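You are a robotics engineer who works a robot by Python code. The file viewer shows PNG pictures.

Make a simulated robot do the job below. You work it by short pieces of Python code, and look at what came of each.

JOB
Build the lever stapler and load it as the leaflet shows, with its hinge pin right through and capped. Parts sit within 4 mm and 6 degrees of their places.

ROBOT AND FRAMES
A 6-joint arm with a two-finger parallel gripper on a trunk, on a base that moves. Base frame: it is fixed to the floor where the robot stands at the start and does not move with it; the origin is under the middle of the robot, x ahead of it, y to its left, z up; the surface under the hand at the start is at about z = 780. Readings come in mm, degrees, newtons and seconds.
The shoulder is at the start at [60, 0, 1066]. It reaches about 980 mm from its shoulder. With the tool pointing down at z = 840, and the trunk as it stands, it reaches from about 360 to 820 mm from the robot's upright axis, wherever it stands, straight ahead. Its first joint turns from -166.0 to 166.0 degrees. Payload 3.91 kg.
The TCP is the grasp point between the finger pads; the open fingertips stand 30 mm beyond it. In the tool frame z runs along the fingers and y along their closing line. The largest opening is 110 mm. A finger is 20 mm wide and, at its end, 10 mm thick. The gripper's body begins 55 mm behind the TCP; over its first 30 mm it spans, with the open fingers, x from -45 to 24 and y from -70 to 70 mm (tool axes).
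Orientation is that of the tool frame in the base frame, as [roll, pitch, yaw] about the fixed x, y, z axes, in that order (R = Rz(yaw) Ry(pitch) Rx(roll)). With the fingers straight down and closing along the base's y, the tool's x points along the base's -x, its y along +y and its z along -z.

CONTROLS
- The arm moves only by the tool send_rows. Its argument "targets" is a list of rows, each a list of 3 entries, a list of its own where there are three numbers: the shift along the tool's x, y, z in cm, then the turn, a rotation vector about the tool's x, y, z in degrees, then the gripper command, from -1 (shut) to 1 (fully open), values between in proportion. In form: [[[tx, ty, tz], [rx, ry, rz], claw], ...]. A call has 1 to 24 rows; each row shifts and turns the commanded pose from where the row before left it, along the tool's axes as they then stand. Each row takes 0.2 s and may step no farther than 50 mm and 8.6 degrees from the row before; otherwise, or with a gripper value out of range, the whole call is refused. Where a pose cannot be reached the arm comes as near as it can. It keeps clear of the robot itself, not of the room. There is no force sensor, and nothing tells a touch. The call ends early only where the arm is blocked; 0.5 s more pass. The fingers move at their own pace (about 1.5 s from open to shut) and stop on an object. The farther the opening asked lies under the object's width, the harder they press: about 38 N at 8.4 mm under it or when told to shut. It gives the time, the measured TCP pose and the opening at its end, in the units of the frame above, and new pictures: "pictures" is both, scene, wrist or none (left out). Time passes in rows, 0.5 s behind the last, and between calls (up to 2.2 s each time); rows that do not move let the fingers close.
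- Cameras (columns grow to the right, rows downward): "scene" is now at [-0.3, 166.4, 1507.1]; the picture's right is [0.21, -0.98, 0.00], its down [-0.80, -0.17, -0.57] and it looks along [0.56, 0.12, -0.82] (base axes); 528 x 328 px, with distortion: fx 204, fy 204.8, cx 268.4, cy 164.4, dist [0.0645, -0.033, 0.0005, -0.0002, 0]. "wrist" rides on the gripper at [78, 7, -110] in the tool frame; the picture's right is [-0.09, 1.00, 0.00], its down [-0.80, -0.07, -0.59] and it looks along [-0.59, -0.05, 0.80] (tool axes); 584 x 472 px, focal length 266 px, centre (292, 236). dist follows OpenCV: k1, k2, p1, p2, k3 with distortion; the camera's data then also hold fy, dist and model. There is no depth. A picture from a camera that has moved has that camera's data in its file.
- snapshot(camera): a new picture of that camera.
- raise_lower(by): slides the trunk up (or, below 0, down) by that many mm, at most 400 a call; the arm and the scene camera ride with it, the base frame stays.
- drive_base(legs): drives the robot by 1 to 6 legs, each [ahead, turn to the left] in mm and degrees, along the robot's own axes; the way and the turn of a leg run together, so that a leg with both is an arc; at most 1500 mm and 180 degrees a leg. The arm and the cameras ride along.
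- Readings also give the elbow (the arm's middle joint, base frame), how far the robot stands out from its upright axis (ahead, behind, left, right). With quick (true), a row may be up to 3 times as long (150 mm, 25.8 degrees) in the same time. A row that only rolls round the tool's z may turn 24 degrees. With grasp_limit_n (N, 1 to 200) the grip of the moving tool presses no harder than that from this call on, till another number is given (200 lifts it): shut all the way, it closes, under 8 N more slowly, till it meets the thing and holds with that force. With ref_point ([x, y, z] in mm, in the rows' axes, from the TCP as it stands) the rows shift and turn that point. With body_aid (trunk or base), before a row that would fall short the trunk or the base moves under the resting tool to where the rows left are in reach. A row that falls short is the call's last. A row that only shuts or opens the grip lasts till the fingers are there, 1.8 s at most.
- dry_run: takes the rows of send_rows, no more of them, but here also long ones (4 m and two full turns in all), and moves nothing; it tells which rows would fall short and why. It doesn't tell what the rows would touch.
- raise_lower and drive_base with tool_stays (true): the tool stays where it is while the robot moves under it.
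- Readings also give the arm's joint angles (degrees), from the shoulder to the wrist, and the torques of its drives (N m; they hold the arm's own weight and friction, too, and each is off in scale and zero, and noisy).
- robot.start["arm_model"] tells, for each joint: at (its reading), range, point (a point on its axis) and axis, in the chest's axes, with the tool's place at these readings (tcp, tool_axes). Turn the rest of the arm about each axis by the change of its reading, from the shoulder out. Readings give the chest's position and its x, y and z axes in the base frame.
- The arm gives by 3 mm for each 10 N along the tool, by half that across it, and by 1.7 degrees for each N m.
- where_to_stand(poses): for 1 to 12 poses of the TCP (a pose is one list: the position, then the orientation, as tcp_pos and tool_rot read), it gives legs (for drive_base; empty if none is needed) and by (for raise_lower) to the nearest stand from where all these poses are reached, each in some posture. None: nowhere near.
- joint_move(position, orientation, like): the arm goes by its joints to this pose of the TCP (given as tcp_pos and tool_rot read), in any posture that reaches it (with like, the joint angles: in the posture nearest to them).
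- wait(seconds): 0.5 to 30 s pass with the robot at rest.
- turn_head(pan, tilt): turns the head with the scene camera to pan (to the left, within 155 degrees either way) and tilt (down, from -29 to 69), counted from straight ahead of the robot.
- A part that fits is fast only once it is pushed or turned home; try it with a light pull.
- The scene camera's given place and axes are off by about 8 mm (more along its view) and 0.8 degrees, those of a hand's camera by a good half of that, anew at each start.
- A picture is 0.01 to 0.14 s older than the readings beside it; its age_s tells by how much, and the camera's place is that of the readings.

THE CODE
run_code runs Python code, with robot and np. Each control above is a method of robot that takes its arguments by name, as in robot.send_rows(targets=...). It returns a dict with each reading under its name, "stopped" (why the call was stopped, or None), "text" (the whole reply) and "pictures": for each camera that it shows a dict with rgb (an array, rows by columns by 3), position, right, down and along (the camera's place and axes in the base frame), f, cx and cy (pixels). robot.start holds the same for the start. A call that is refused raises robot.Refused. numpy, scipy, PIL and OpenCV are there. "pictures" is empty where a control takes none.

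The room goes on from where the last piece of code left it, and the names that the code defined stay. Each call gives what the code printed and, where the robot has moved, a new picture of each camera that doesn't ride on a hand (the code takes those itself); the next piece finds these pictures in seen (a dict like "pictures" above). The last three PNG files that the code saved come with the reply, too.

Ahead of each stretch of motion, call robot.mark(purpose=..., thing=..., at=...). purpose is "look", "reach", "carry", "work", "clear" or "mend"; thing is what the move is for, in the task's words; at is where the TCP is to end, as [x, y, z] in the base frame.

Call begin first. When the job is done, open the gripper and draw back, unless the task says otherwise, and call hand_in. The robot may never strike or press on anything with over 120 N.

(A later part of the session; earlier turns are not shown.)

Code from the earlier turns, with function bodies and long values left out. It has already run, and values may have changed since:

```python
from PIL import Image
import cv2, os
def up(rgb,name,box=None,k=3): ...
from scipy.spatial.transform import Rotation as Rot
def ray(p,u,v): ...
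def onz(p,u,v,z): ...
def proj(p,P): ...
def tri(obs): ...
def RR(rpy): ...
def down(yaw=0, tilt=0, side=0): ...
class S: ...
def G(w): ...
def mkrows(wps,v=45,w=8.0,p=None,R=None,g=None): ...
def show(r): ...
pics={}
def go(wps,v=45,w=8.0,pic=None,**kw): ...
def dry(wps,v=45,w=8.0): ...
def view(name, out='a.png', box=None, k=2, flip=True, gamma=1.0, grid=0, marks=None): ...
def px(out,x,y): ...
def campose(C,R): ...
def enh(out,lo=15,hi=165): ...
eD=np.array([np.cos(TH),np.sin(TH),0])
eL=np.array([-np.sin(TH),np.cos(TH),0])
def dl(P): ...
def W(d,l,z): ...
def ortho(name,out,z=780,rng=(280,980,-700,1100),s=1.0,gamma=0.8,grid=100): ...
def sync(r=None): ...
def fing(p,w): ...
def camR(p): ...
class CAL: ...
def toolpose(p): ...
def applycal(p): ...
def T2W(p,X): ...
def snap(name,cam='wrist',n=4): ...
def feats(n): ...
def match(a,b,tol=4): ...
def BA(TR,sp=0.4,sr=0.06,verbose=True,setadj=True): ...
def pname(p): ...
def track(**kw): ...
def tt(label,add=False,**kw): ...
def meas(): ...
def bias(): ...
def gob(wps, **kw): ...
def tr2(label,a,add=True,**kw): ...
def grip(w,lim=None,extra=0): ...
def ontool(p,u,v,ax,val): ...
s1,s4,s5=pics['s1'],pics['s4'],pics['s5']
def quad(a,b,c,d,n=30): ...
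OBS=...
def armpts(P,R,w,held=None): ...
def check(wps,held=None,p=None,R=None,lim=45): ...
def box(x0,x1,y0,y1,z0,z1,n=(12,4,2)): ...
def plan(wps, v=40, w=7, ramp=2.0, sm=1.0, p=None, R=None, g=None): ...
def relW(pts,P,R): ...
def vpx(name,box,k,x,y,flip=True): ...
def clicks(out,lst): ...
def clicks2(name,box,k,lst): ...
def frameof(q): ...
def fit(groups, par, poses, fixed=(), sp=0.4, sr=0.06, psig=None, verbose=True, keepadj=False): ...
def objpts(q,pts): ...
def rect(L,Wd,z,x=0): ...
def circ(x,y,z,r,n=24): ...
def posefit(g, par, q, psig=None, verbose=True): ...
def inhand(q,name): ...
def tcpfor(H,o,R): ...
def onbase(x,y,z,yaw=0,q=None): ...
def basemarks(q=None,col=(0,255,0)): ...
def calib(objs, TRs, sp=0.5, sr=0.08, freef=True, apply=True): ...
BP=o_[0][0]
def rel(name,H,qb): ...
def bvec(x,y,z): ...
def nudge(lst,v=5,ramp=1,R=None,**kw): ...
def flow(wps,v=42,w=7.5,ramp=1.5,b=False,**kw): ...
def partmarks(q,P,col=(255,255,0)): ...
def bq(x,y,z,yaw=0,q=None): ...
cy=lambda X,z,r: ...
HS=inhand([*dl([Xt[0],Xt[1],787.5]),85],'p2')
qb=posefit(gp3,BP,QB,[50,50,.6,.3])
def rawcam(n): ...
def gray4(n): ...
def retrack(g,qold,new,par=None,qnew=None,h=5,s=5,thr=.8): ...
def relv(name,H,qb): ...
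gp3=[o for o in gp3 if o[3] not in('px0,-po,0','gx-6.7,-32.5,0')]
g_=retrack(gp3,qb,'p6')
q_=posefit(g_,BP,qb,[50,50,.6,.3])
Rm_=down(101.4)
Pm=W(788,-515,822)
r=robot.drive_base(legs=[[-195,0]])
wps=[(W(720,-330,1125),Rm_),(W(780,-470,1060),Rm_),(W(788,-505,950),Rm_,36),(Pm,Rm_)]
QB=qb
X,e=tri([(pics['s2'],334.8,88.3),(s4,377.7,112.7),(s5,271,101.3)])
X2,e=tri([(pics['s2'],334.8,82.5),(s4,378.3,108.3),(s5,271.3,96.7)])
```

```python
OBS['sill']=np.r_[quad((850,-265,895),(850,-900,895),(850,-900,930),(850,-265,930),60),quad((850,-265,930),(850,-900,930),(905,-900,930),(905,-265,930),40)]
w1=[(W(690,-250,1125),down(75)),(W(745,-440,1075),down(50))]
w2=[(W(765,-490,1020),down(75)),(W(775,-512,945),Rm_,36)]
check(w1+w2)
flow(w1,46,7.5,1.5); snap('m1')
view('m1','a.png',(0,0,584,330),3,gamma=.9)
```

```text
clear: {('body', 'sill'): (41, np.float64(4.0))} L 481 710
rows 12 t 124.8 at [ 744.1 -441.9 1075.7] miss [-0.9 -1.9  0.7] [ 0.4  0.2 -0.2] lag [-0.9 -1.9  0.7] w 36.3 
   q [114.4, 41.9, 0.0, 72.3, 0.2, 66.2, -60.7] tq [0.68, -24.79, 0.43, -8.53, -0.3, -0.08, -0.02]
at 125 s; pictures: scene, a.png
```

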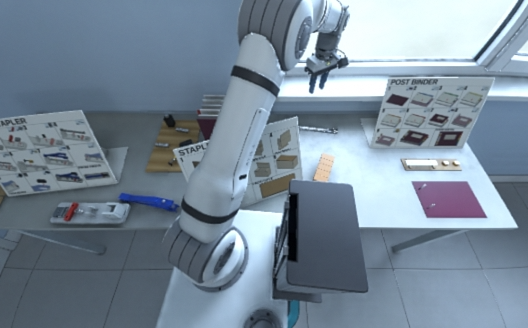

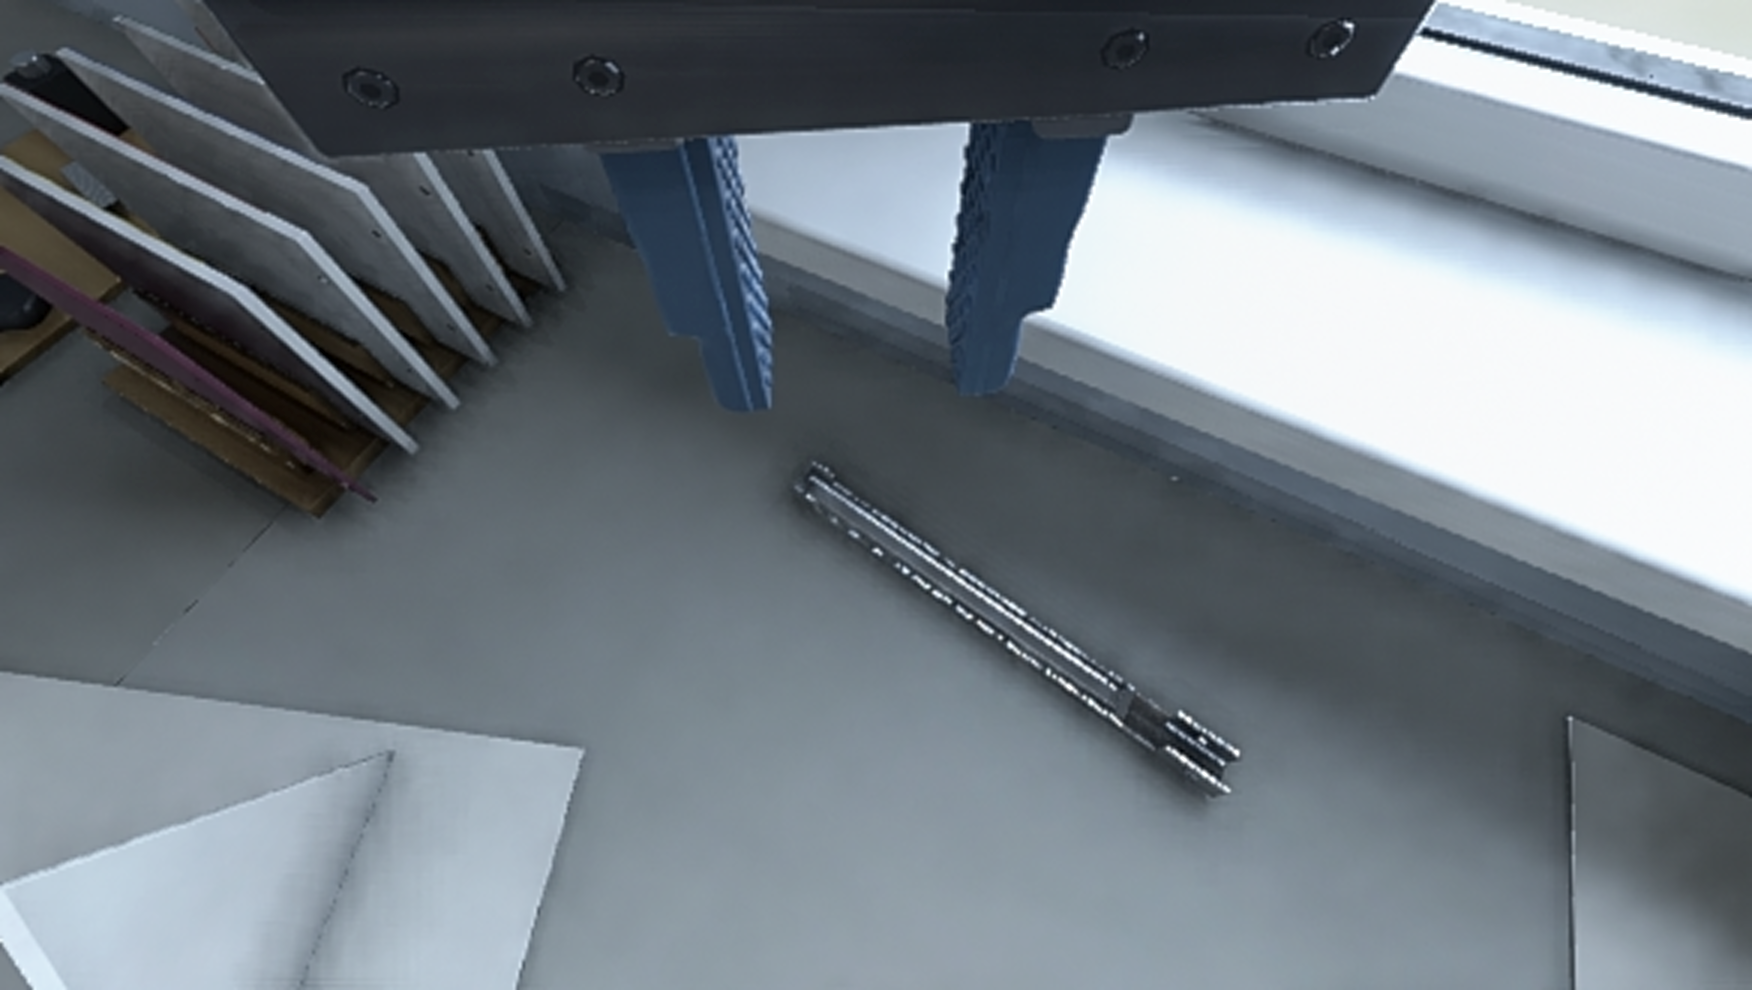

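```python
print('nose',dl(onz(*px('a.png',808,474),800)),'tail',dl(onz(*px('a.png',1235,772),802)))
n_=onz(*px('a.png',808,474),800); t_=onz(*px('a.png',1235,772),802); dv=dl(n_-t_); ym=np.degrees(np.arctan2(dv[1],dv[0])); print(ym)
Rm_=down(19+ym)
gpos=t_+(n_-t_)/np.linalg.norm(n_-t_)*72; print(dl(gpos))
w2=[(W(765,-490,1020),down(75)),(np.r_[gpos[:2],935]-eD*6,Rm_,36)]
check(w2)
flow(w2,40,7.5,1.5); snap('m2',n=6)
view('m2','b.png',(0,0,584,330),3,gamma=.9)
view('m2','c.png',(240,10,340,290),5,gamma=.7)
```

```text
nose [ 799.6 -377.8  800. ] tail [ 762.8 -599.7  802. ]
80.5928039048719
[ 774.6 -528.7  801.4]
clear: {} L 665 715
rows 9 t 127.0 at [ 769.4 -529.1  936.5] miss [ 0.8 -0.4  1.5] [ 0.1  0.3 -0.2] lag [ 0.8 -0.4  1.5] w 36.3 
   q [119.4, 61.9, 0.0, 56.2, -0.2, 62.2, -115.1] tq [1.29, -28.86, 0.54, -8.41, -0.32, -0.12, 0.02]
at 127 s; pictures: scene, b.png, c.png
```

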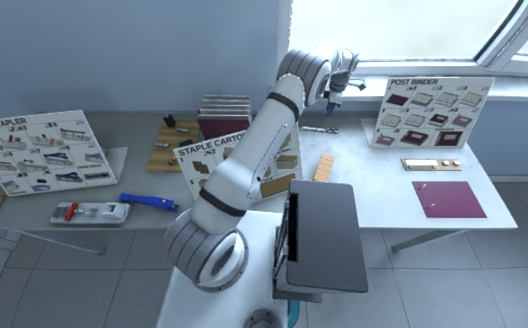

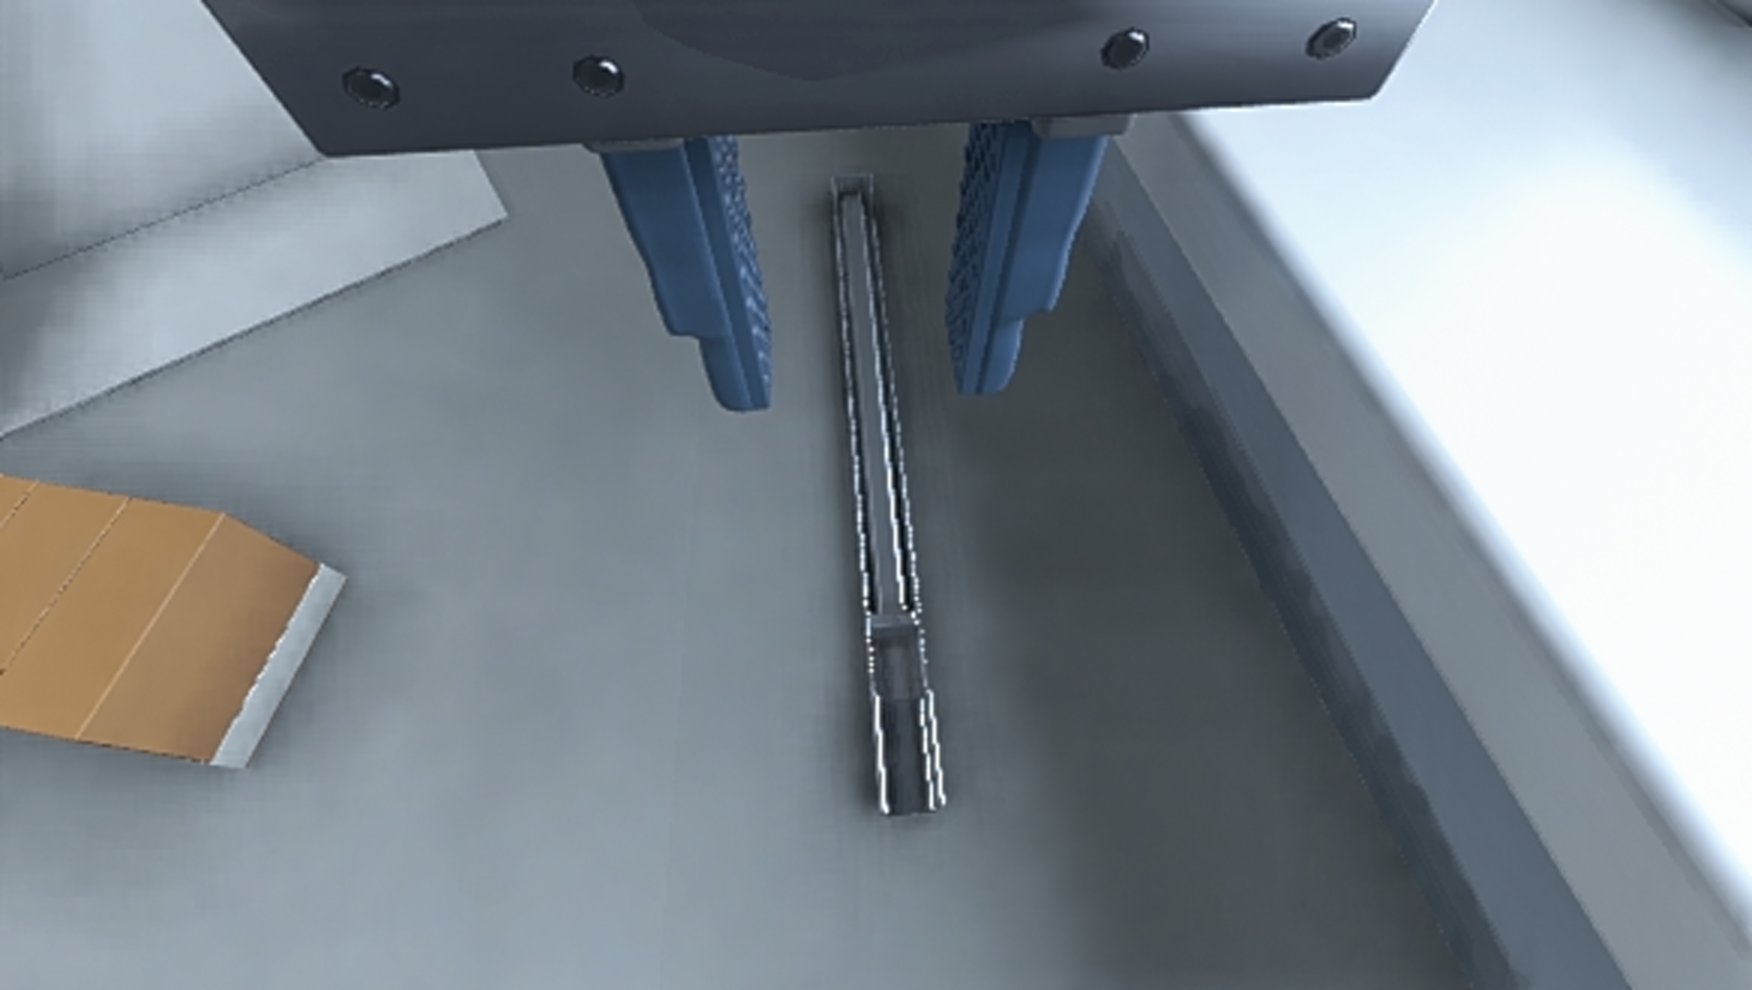

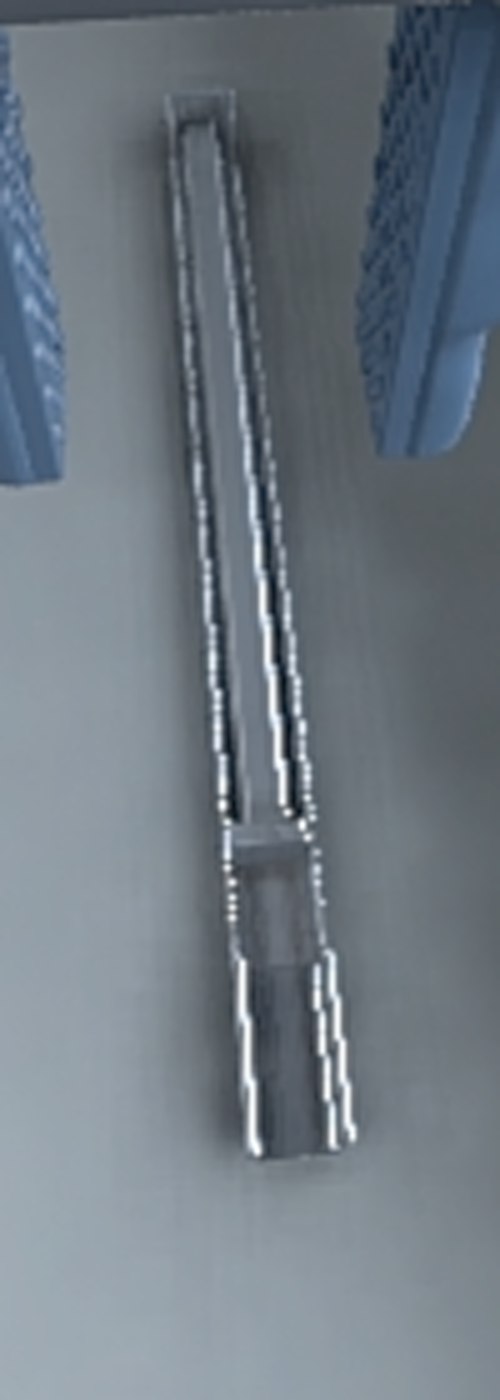

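```python
def edge_dz(o1,o2):
    A=[];b=[]
    for o in (o1,o2):
        c,d=ray(*o); c=dl(c); d=dl(d); n=np.array([d[2],-d[0]]); A.append(n); b.append(n@c[[0,2]])
    return np.linalg.solve(A,b)
print('sill bottom',edge_dz(px('a.png',1600,594),px('b.png',1400,607)),'sill top',edge_dz(px('a.png',1600,540),px('b.png',1560,610)))
view('m1','a.png',(155,50,225,115),14,gamma=.8)
view('m2','b.png',(255,50,310,135),14,gamma=.8)
im1=pics['m1']['rgb']; view('m1','c1.png',(290,145,330,185),16,gamma=.8); view('m2','c2.png',(280,240,320,280),16,gamma=.8)
a=Image.new('RGB',(1280,640)); a.paste(Image.open('c1.png'),(0,0)); a.paste(Image.open('c2.png'),(640,0)); os.remove('c1.png'); os.remove('c2.png'); a.save('c.png')
```

```text
sill bottom [817.4 949.9] sill top [833.1 952.6]
at 127 s; pictures: a.png, b.png, c.png
```

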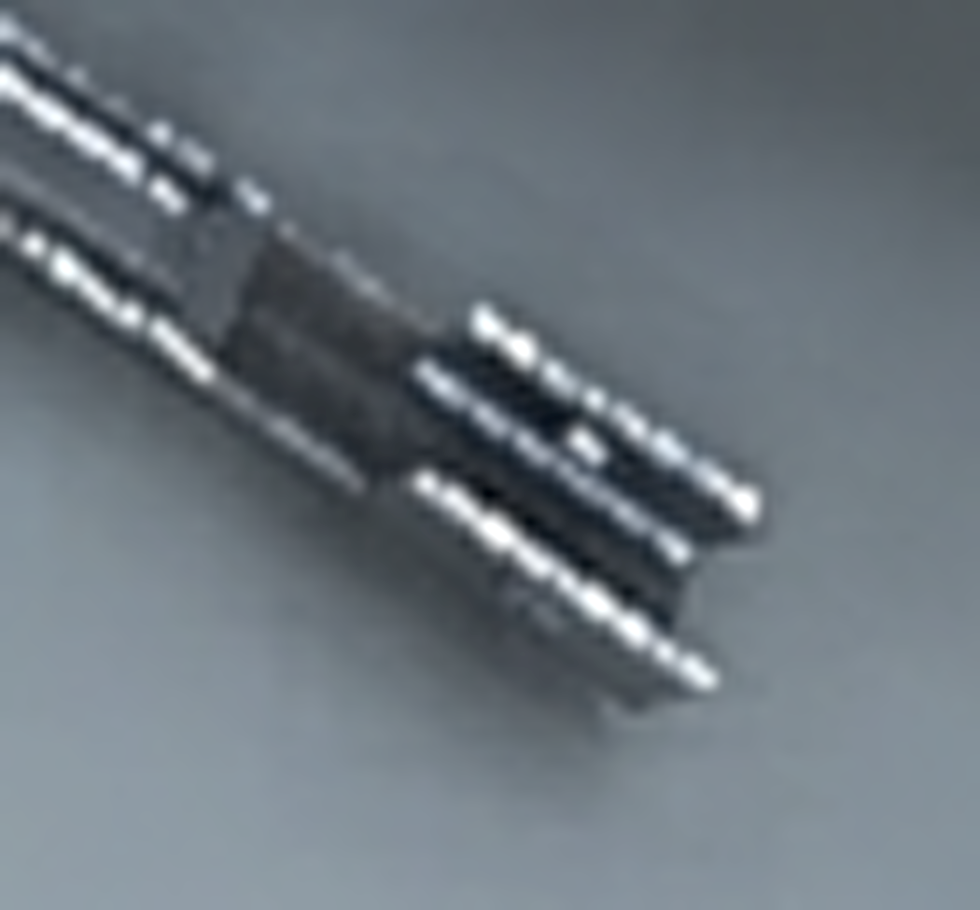

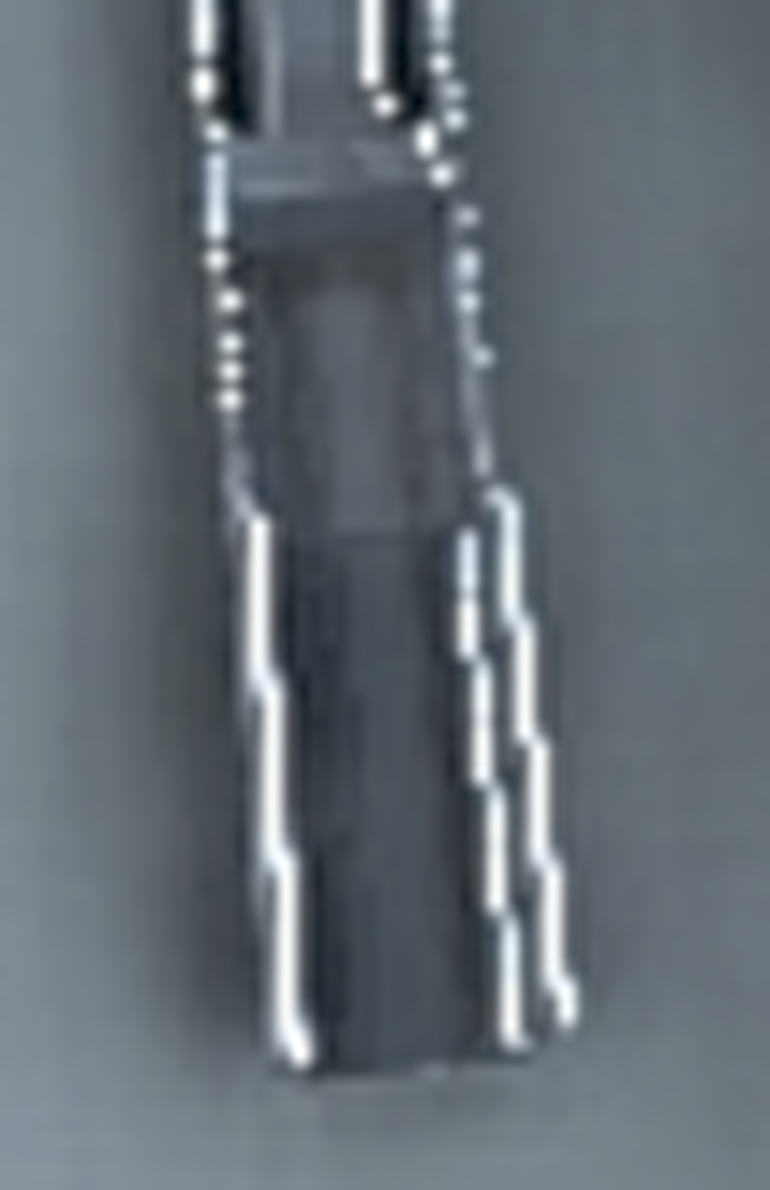

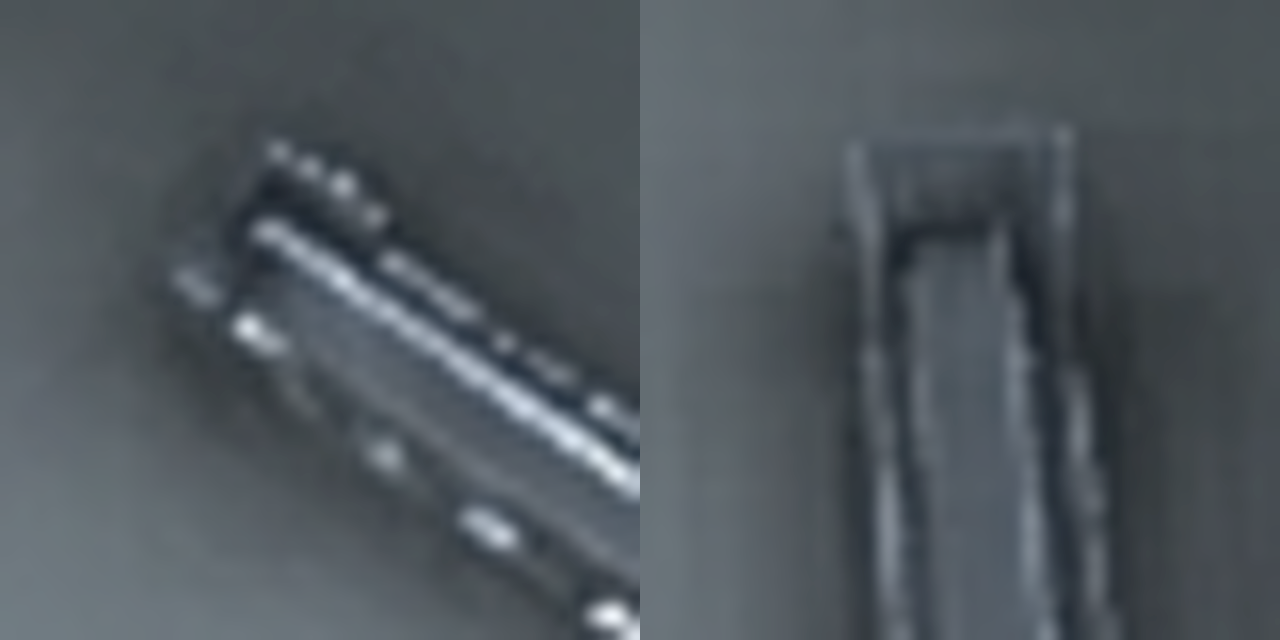

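```python
gM=clicks('a.png',[('xe,-ye,he',474,312),('0,-ye,he',756,512),('xe,ye,he',415,474),('0,ye,he',716,688),('0,yo,0',640,712),('xs1,yo,hw',218,375)])
gM+=clicks('b.png',[('xe,-ye,he',497,488),('0,-ye,he',570,1030),('xe,ye,he',255,512),('0,ye,he',302,1070),('xs0,0,hs',335,190),('xs1,0,hs',335,137)])
gM=[o for o in gM if o[3]!='xs1,yo,hw']
gM+=clicks2('m1',(290,145,330,185),16,[('xn,-yn,hn',268,140),('xn,yn,hn',172,268)])+clicks2('m2',(280,240,320,280),16,[('xn,yn,hn',853-640,135),('xn,-yn,hn',1068-640,124)])
gM+=clicks('a.png',[('xs0,0,hs',248,290)])
MP,Q=fit({'M':gM},dict(xe=30,ye=7.5,he=20,yo=8.5,xs0=50,xs1=54,hs=16,xn=226,yn=8,hn=20),{'M':[762.8,-599.7,782,80.6]},psig={'M':[50,50,.3,50]}); QM=Q['M']
m1a=(pics['m1'],583.5-1600/3,329.5-594/3); m2a=(pics['m2'],583.5-1400/3,329.5-606/3)
for o in (m1a,m2a): print([dl(onz(*o,z))[[0,2]] for z in (880,890,900,910)])
for sc in [(s5,300,101.3),(s4,400,113.6)]:
    print(edge_dz(m2a,sc),edge_dz(m1a,sc))
print('far edge m2',dl(onz(pics['m2'],583.5-1330/3,329.5-720/3,782)), 'scene',dl(onz(s5,310,113.5,782)))
```

```text
{'xe': 27.96, 'ye': 7.57, 'he': 15.66, 'yo': 9.27, 'xs0': 46.56, 'xs1': 50.08, 'hs': 10.98, 'xn': 229.25, 'yn': 8.21, 'hn': 17.26}
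M [763.86, -601.53, 781.96, 80.97]
   m1 [0.2, -0.12, 0.1] [-0.01, -0.03, -0.0]
   m2 [-0.2, 0.12, -0.03] [0.0, 0.01, 0.01]
rms 0.42 big [('m1', '0,-ye,he', [-1.1, -0.6]), ('m1', 'xs0,0,hs', [0.2, 1.2])]
[array([860.8, 880. ]), array([854.6, 890. ]), array([848.4, 900. ]), array([842.2, 910. ])]
[array([864.2, 880. ]), array([857.5, 890. ]), array([850.8, 900. ]), array([844.2, 910. ])]
[836.8 921. ] [833.8 923.6]
[829.8 931.5] [827.8 933.3]
far edge m2 [ 889.7 -610.   782. ] scene [ 902.7 -465.4  782. ]
at 127 s; pictures: none, as the robot has not moved
```

```python
o,R=frameof(QM); Pm=o+R.apply([73,0,31.2]); Rm_=down(19+QM[3]); print(dl(Pm))
flow([(Pm+[0,0,78]-eD*5,Rm_,32)],22,7,1.5)
snap('m3',n=6); view('m3','a.png',(0,0,584,330),3,gamma=.9)
```

```text
[ 775.3 -529.4  813.2]
rows 4 t 128.2 at [ 772.1 -529.4  889.1] miss [ 1.8  0.1 -2.1] [ 0.1  0.4 -0.1] lag [ 1.8  0.1 -2.1] w 32.8 
   q [119.3, 66.2, 0.0, 54.9, -0.2, 59.1, -115.6] tq [0.89, -29.04, 0.43, -8.46, -0.23, 0.04, 0.01]
at 128 s; pictures: scene, a.png
```

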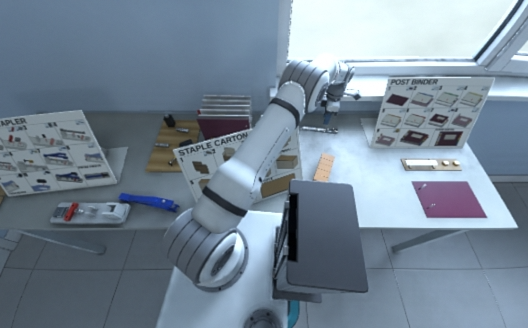

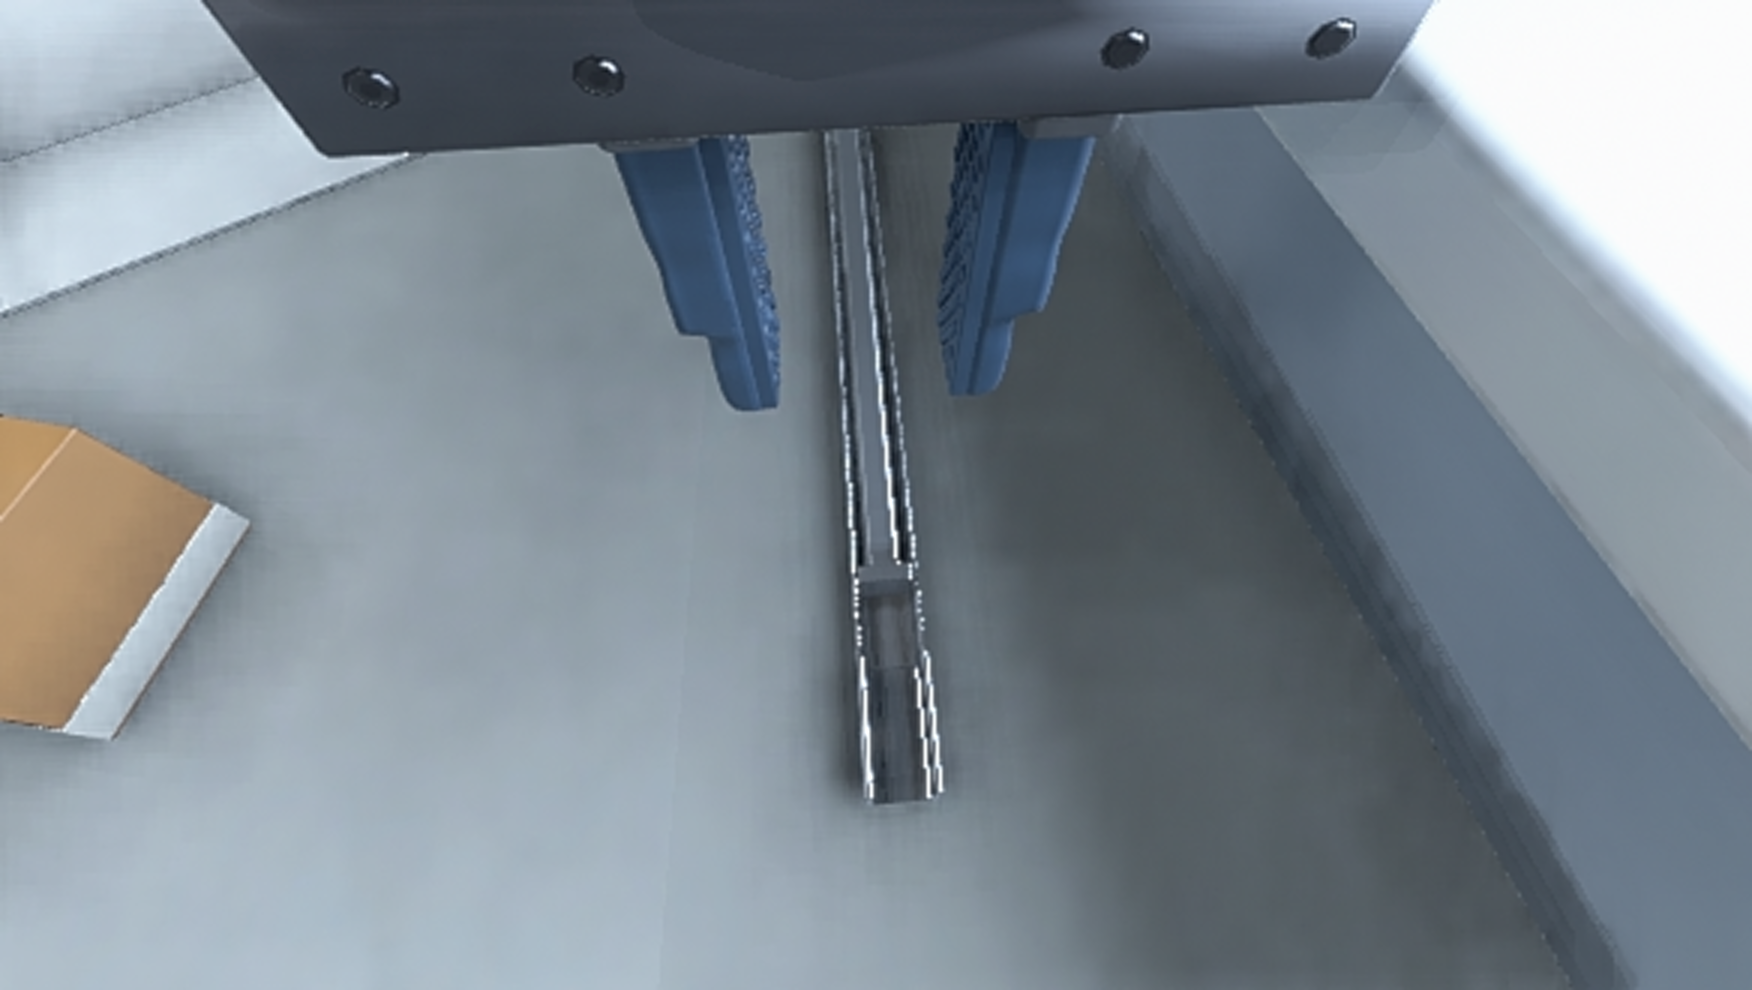

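```python
print('sill bottom',edge_dz(px('a.png',1500,428),m2a),edge_dz(px('a.png',1500,428),m1a),edge_dz(px('a.png',1750,748),m2a))
view('m3','b.png',(260,50,310,155),13,gamma=.8)
```

```text
sill bottom [852.1 898.2] [844.7 906. ] [851.6 898.9]
at 128 s; pictures: b.png
```

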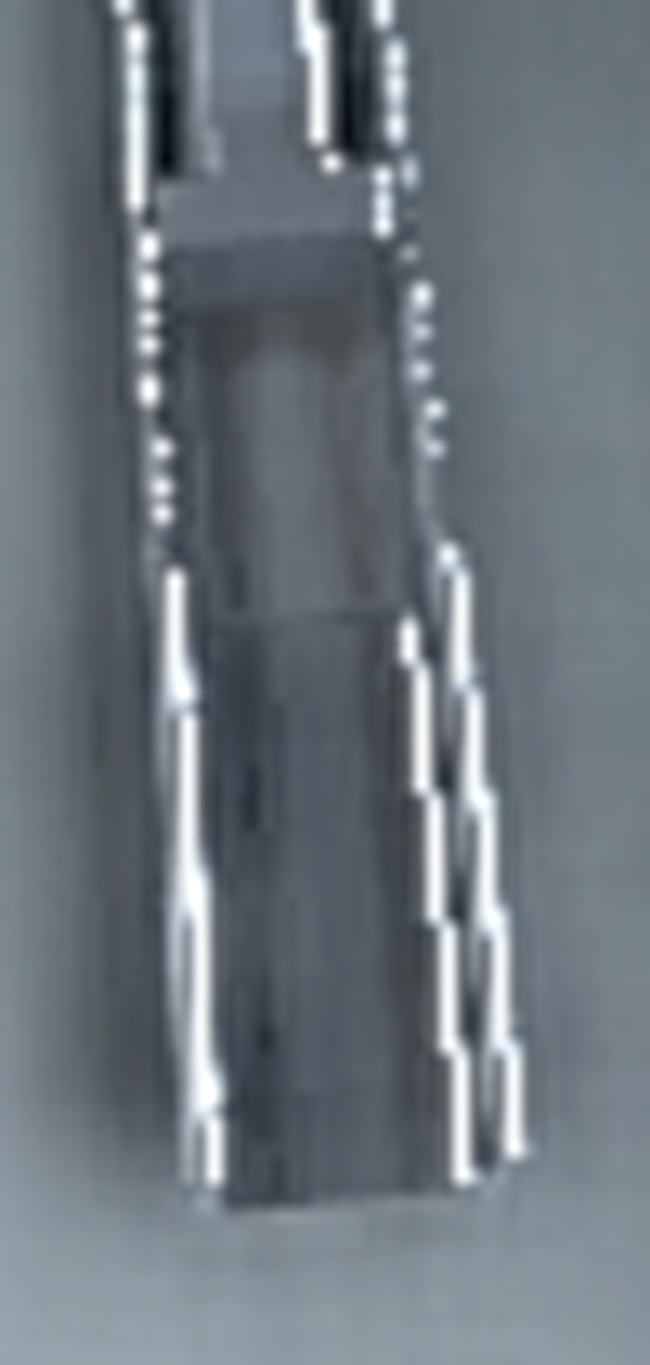

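```python
gM+=clicks('b.png',[('xe,-ye,he',452,540),('0,-ye,he',515,1162),('xe,ye,he',168,566),('0,ye,he',205,1195),('xs0,0,hs',272,240),('xs1,0,hs',270,172)])
MP,Q=fit({'M':gM},MP,{'M':QM},psig={'M':[50,50,.5,50]}); QM=Q['M']
o,R=frameof(QM); Pm=o+R.apply([73,0,31.4]); Rm_=down(19+QM[3]); print(dl(Pm))
flow([(Pm+[0,0,25]-eD*1.5,Rm_,32),(Pm-eD*1.0,Rm_,30,12)],22,7,1.5)
grip(0,lim=35)
snap('m4',n=6); view('m4','a.png',(230,0,370,285),5,gamma=.8)
```

```text
{'xe': 28.26, 'ye': 7.63, 'he': 16.94, 'yo': 9.0, 'xs0': 46.59, 'xs1': 50.36, 'hs': 11.43, 'xn': 229.09, 'yn': 8.21, 'hn': 17.82}
M [763.72, -601.44, 781.9, 80.95]
   m1 [0.26, -0.1, 0.12] [-0.01, -0.03, 0.0]
   m2 [-0.25, 0.39, 0.06] [0.01, 0.02, 0.01]
   m3 [-0.01, -0.29, -0.15] [-0.01, -0.0, -0.0]
rms 0.39 big [('m1', '0,-ye,he', [-1.3, -0.6]), ('m1', 'xs0,0,hs', [0.2, 1.1])]
[ 775.2 -529.3  813.3]
rows 6 t 130.0 at [ 774.8 -527.   811.3] miss [ 0.6  2.4 -2. ] [ 0.3 -0.   0. ] lag [ 0.6  2.4 -2. ] w 31.4 
   q [119.2, 73.9, 0.0, 51.7, 0.2, 54.4, -115.6] tq [0.26, -29.81, 0.36, -7.81, -0.14, -0.1, 0.05]
t 131.0 tcp [ 904.1 -248.6  811.8] rot [-180.0, 0.3, -79.9] w 16.2 stopped None
   err [-0.3 -0.1 -1.5] [0.3 0.1 0.2] q [119.2, 73.8, 0.0, 51.6, 0.2, 54.6, -115.6] tq [1.02, -28.64, 0.47, -7.95, -0.4, -0.12, 0.03]
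at 131 s; pictures: scene, a.png
```

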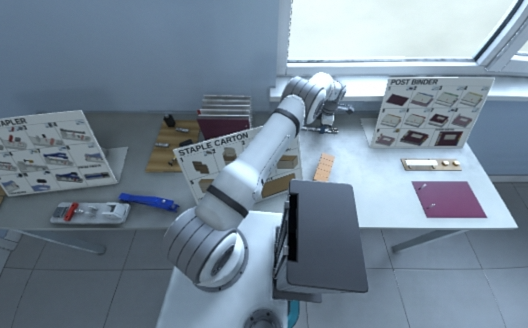

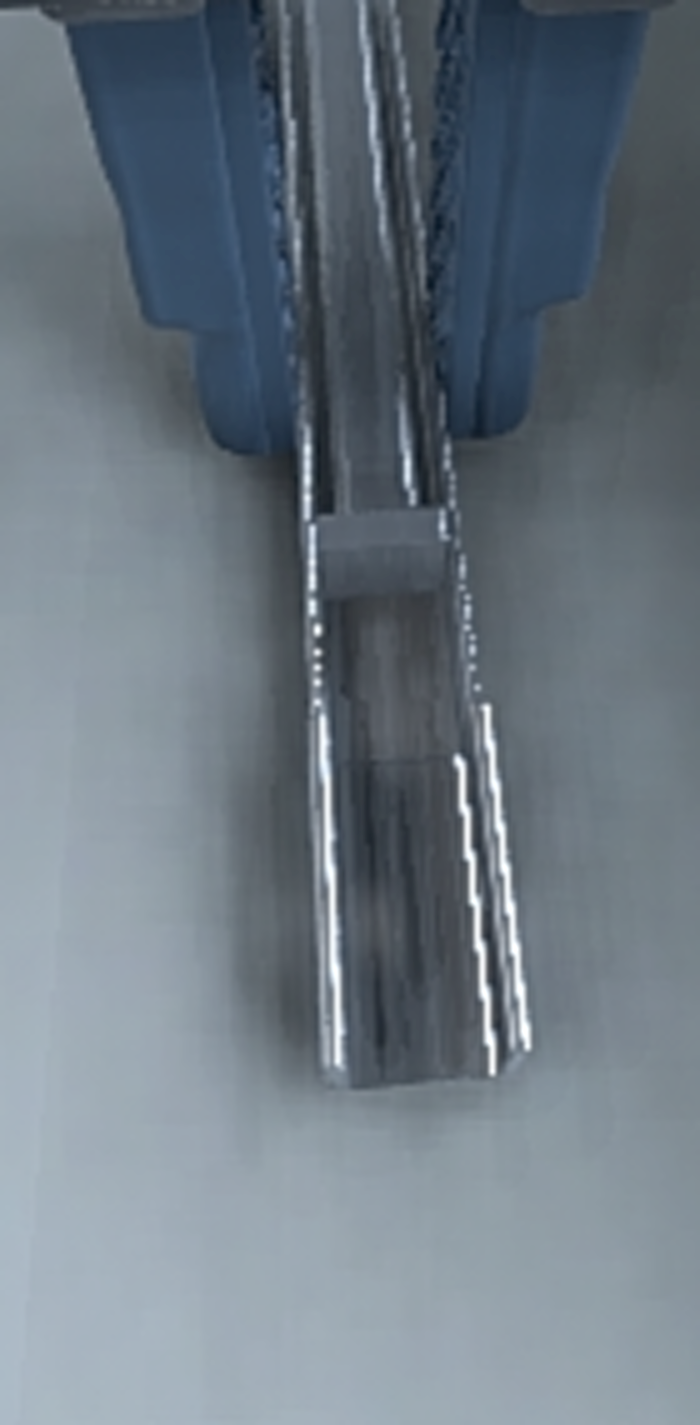

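```python
robot.mark(purpose='carry',thing='magazine',at=[float(x) for x in onbase(60,0,52)[0]])
flow([(S.p+[0,0,30]-eD*6,None,None,15),(S.p+[0,0,130]-eD*18,None)],35,7,2)
snap('m5',n=6); view('m5','a.png',(250,50,330,205),9,gamma=.8); view('m4','b.png',(250,50,330,205),9,gamma=.8)
view('m5','c.png',(250,190,330,290),9,gamma=.8)
```

```text
rows 7 t 132.9 at [ 755.2 -528.5  943.1] miss [-1.   0.8 -0.2] None lag [-1.   0.8 -0.2] w 16.1 
   q [120.0, 59.1, 0.0, 60.7, 0.1, 60.3, -116.3] tq [0.45, -28.18, 0.41, -9.08, -0.19, -0.11, 0.02]
at 133 s; pictures: scene, a.png, b.png, c.png
```

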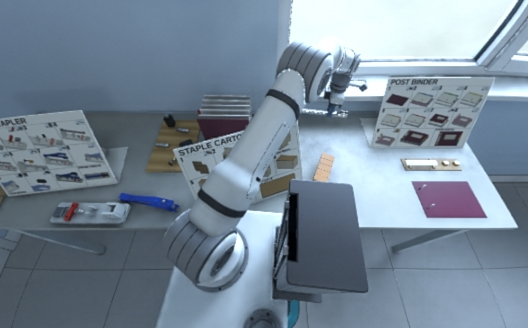

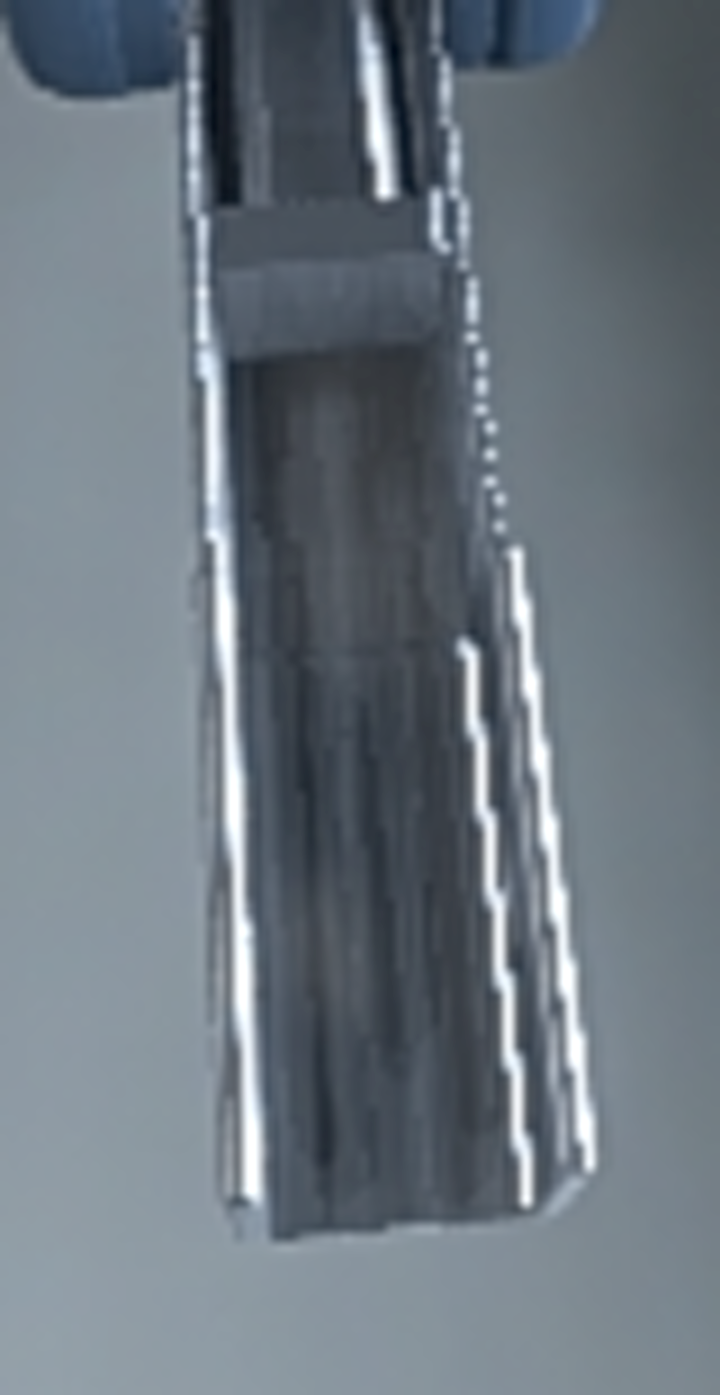

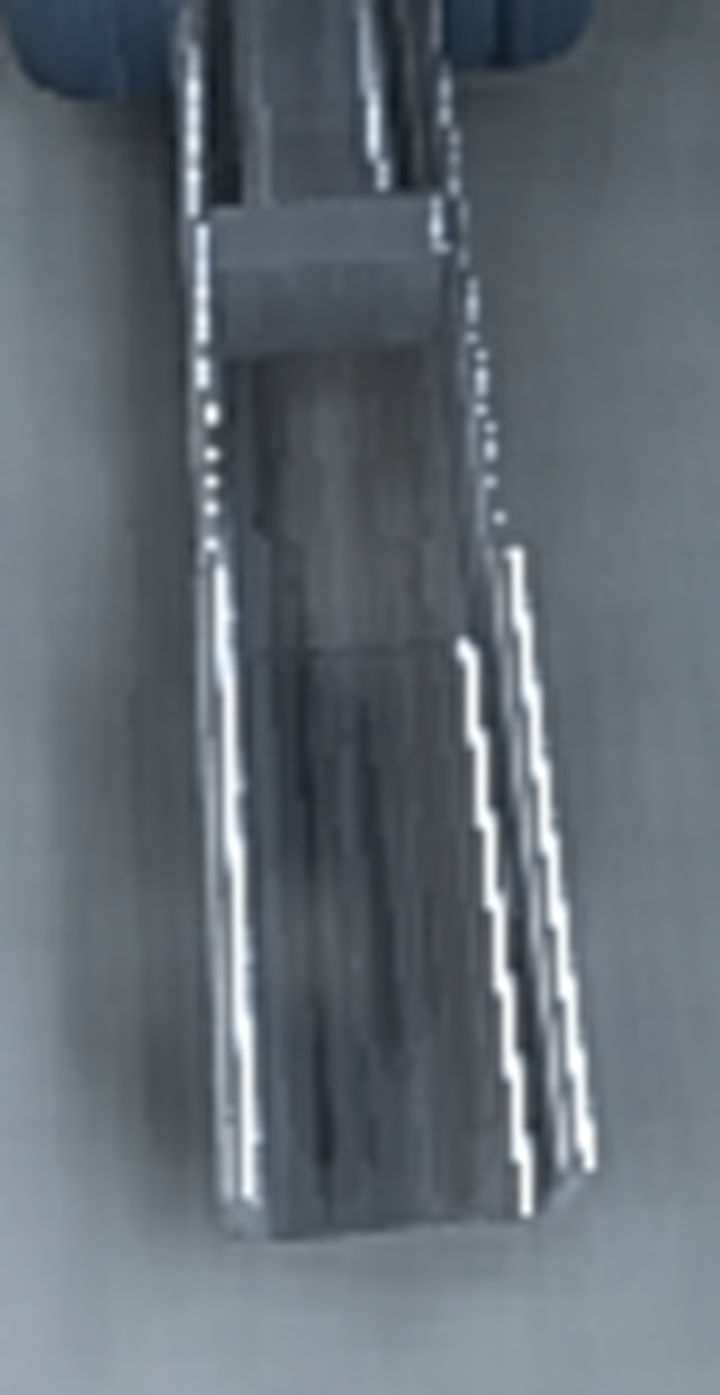

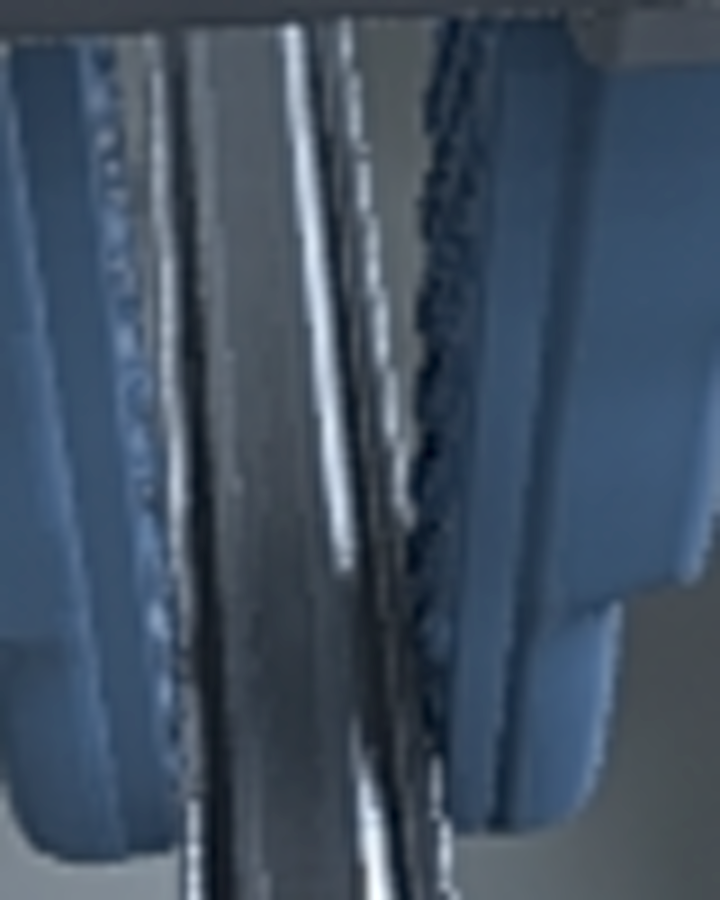

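```python
p=rawcam('m5')
def ontl(out,x,y,ax,val): 
    pp,u,v=px(out,x,y); return ontool(rawcam(pname(pp)),u,v,ax,val)
np.set_printoptions(precision=2)
for z in (10,12,14): print('ear tail',z,ontl('a.png',222,1203,2,z),ontl('a.png',597,1172,2,z),'ear front',ontl('a.png',198,566,2,z),ontl('a.png',524,545,2,z))
for z in (28,30): print('floor end',z,ontl('a.png',272,1240,2,z),ontl('a.png',545,1217,2,z),'seam',ontl('a.png',360,652,2,z),'block foot',ontl('a.png',335,353,2,z))
for z in (15,17,19): print('block top',z,ontl('a.png',212,263,2,z),ontl('a.png',445,250,2,z),ontl('a.png',322,203,2,z),'wall',ontl('a.png',184,150,2,z),ontl('a.png',462,150,2,z),ontl('c.png',142,60,2,z),ontl('c.png',355,60,2,z),'rail',ontl('a.png',242,150,2,z),ontl('a.png',392,150,2,z))
np.set_printoptions(precision=1)
```

```text
ear tail 10 [73.82  8.23 10.  ] [74.   -8.18 10.  ] ear front [46.51  8.03 10.  ] [46.78 -8.41 10.  ]
ear tail 12 [73.66  8.29 12.  ] [73.84 -8.39 12.  ] ear front [45.9   8.09 12.  ] [46.18 -8.62 12.  ]
ear tail 14 [73.5   8.36 14.  ] [73.68 -8.59 14.  ] ear front [45.29  8.15 14.  ] [45.57 -8.82 14.  ]
floor end 28 [74.14  6.43 28.  ] [74.27 -7.16 28.  ] seam [46.53 -0.3  28.  ] block foot [28.96 -0.28 28.  ]
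floor end 30 [74.    6.46 30.  ] [74.14 -7.32 30.  ] seam [46.   -0.36 30.  ] block foot [28.18 -0.34 30.  ]
block top 15 [28.23  6.64 15.  ] [28.5  -6.55 15.  ] [25.08  0.17 15.  ] wall [21.13  7.92 15.  ] [22.41 -8.19 15.  ] [-49.95   8.11  15.  ] [-48.71  -7.95  15.  ] rail [21.4   4.56 15.  ] [22.09 -4.13 15.  ]
block top 17 [27.36  6.67 17.  ] [27.63 -6.72 17.  ] [24.16  0.11 17.  ] wall [20.14  7.97 17.  ] [21.44 -8.39 17.  ] [-52.05   8.17  17.  ] [-50.79  -8.14  17.  ] rail [20.42  4.56 17.  ] [21.12 -4.27 17.  ]
block top 19 [26.49  6.71 19.  ] [26.76 -6.89 19.  ] [23.24  0.05 19.  ] wall [19.16  8.03 19.  ] [20.48 -8.58 19.  ] [-54.16   8.24  19.  ] [-52.88  -8.33  19.  ] rail [19.43  4.57 19.  ] [20.15 -4.4  19.  ]
at 133 s; pictures: none, as the robot has not moved
```

```python
HM=(np.array([73.9-14,-0.05,30.1]),Rot.from_euler('y',180,degrees=True))   # origin: hole line, at the underside
heldM=box(-156,74,-8.5,8.5,12,30,(20,2,2))
P,Rt=tcpfor(HM,*onbase(4,0,38))
w1=[(W(750,-505,1040),None),(W(725,-400,1112),None),(W(640,-80,1122),None),(W(560,130,1115),Rt)]
w2=[(W(430,280,1010),Rt),(P+[0,0,70]+eD*8,Rt),(P+[0,0,18],Rt,None,25),(P,Rt,None,9)]
check(w1+w2,heldM); dry(w1+w2); print(len(plan(w1+w2,48,7.5,2)))
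```

```text
clear: {} L 475 705
every row is in reach
30
at 133 s; pictures: scene
```

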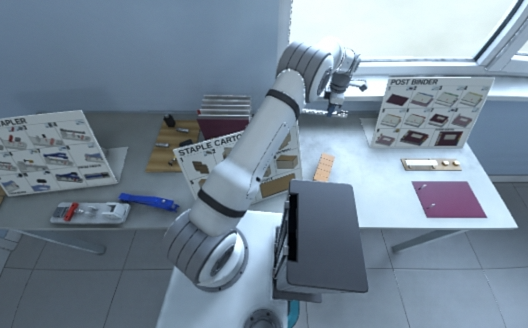

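```python
P,Rt=tcpfor(HM,*onbase(5,0,39))
r=flow(w1+[(W(450,265,1030),Rt)],48,7.5,2)
if r['gripper_width']>14:
    flow([(P+[0,0,70]+eD*6,Rt),(P+[0,0,18],Rt,None,25),(P,Rt,None,9)],40,7.5,1.5)
    snap('m6',n=6); relv('m6',HM,QB)
    view('m6','a.png',(215,0,375,285),5,gamma=.8,marks=basemarks())
```

```text
rows 23 t 137.8 at [ 449.4  268.1 1028.7] miss [-0.6  3.1 -1.3] [ 0.1  0.2 -0.2] lag [-0.6  3.1 -1.3] w 16.1 
   q [29.2, 23.2, 0.0, 113.9, 0.1, 42.9, -33.3] tq [1.28, -18.15, 0.42, -7.17, -0.13, -0.15, -0.04]
rows 10 t 140.1 at [361.  369.  866.7] miss [ 0.8  0.7 -0.7] [ 0.2  0.1 -0.2] lag [ 0.8  0.7 -0.7] w 16.1 
   q [14.9, 45.5, 0.0, 106.0, 0.2, 28.4, -19.0] tq [0.83, -22.58, 0.38, -5.65, -0.25, -0.15, 0.01]
part in base frame [5.83, -0.46, 38.17] [0.14, -0.16, -0.23]
at 140 s; pictures: scene, a.png
```

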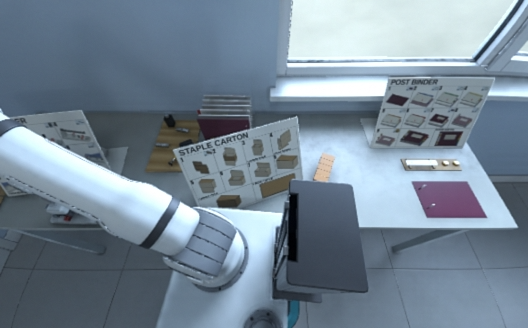

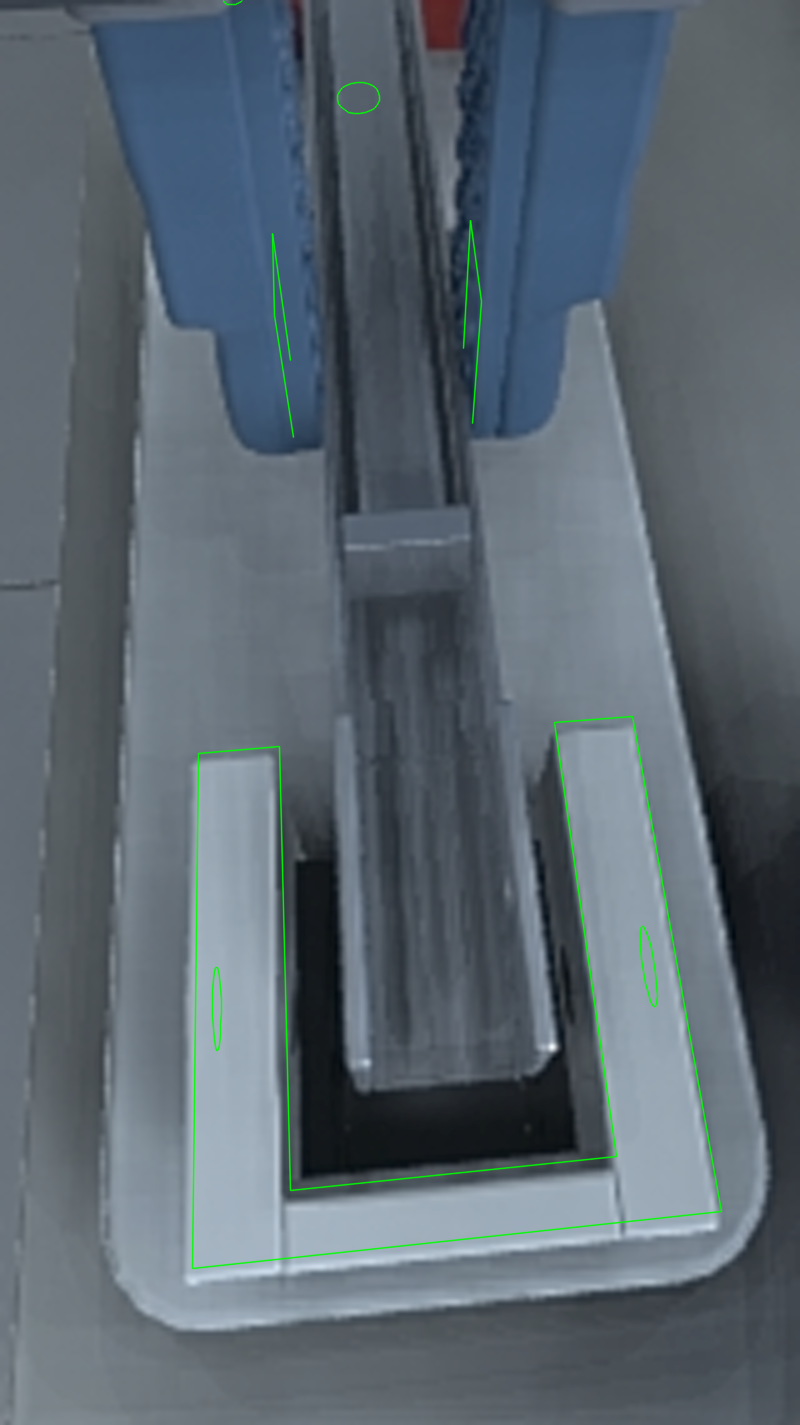

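```python
view('m6','a.png',(222,15,345,150),11,gamma=.6)
view('b5','b.png',(258,185,325,265),14,gamma=.7); enh('b.png',40,190)
```

```text
at 140 s; pictures: a.png, b.png
```

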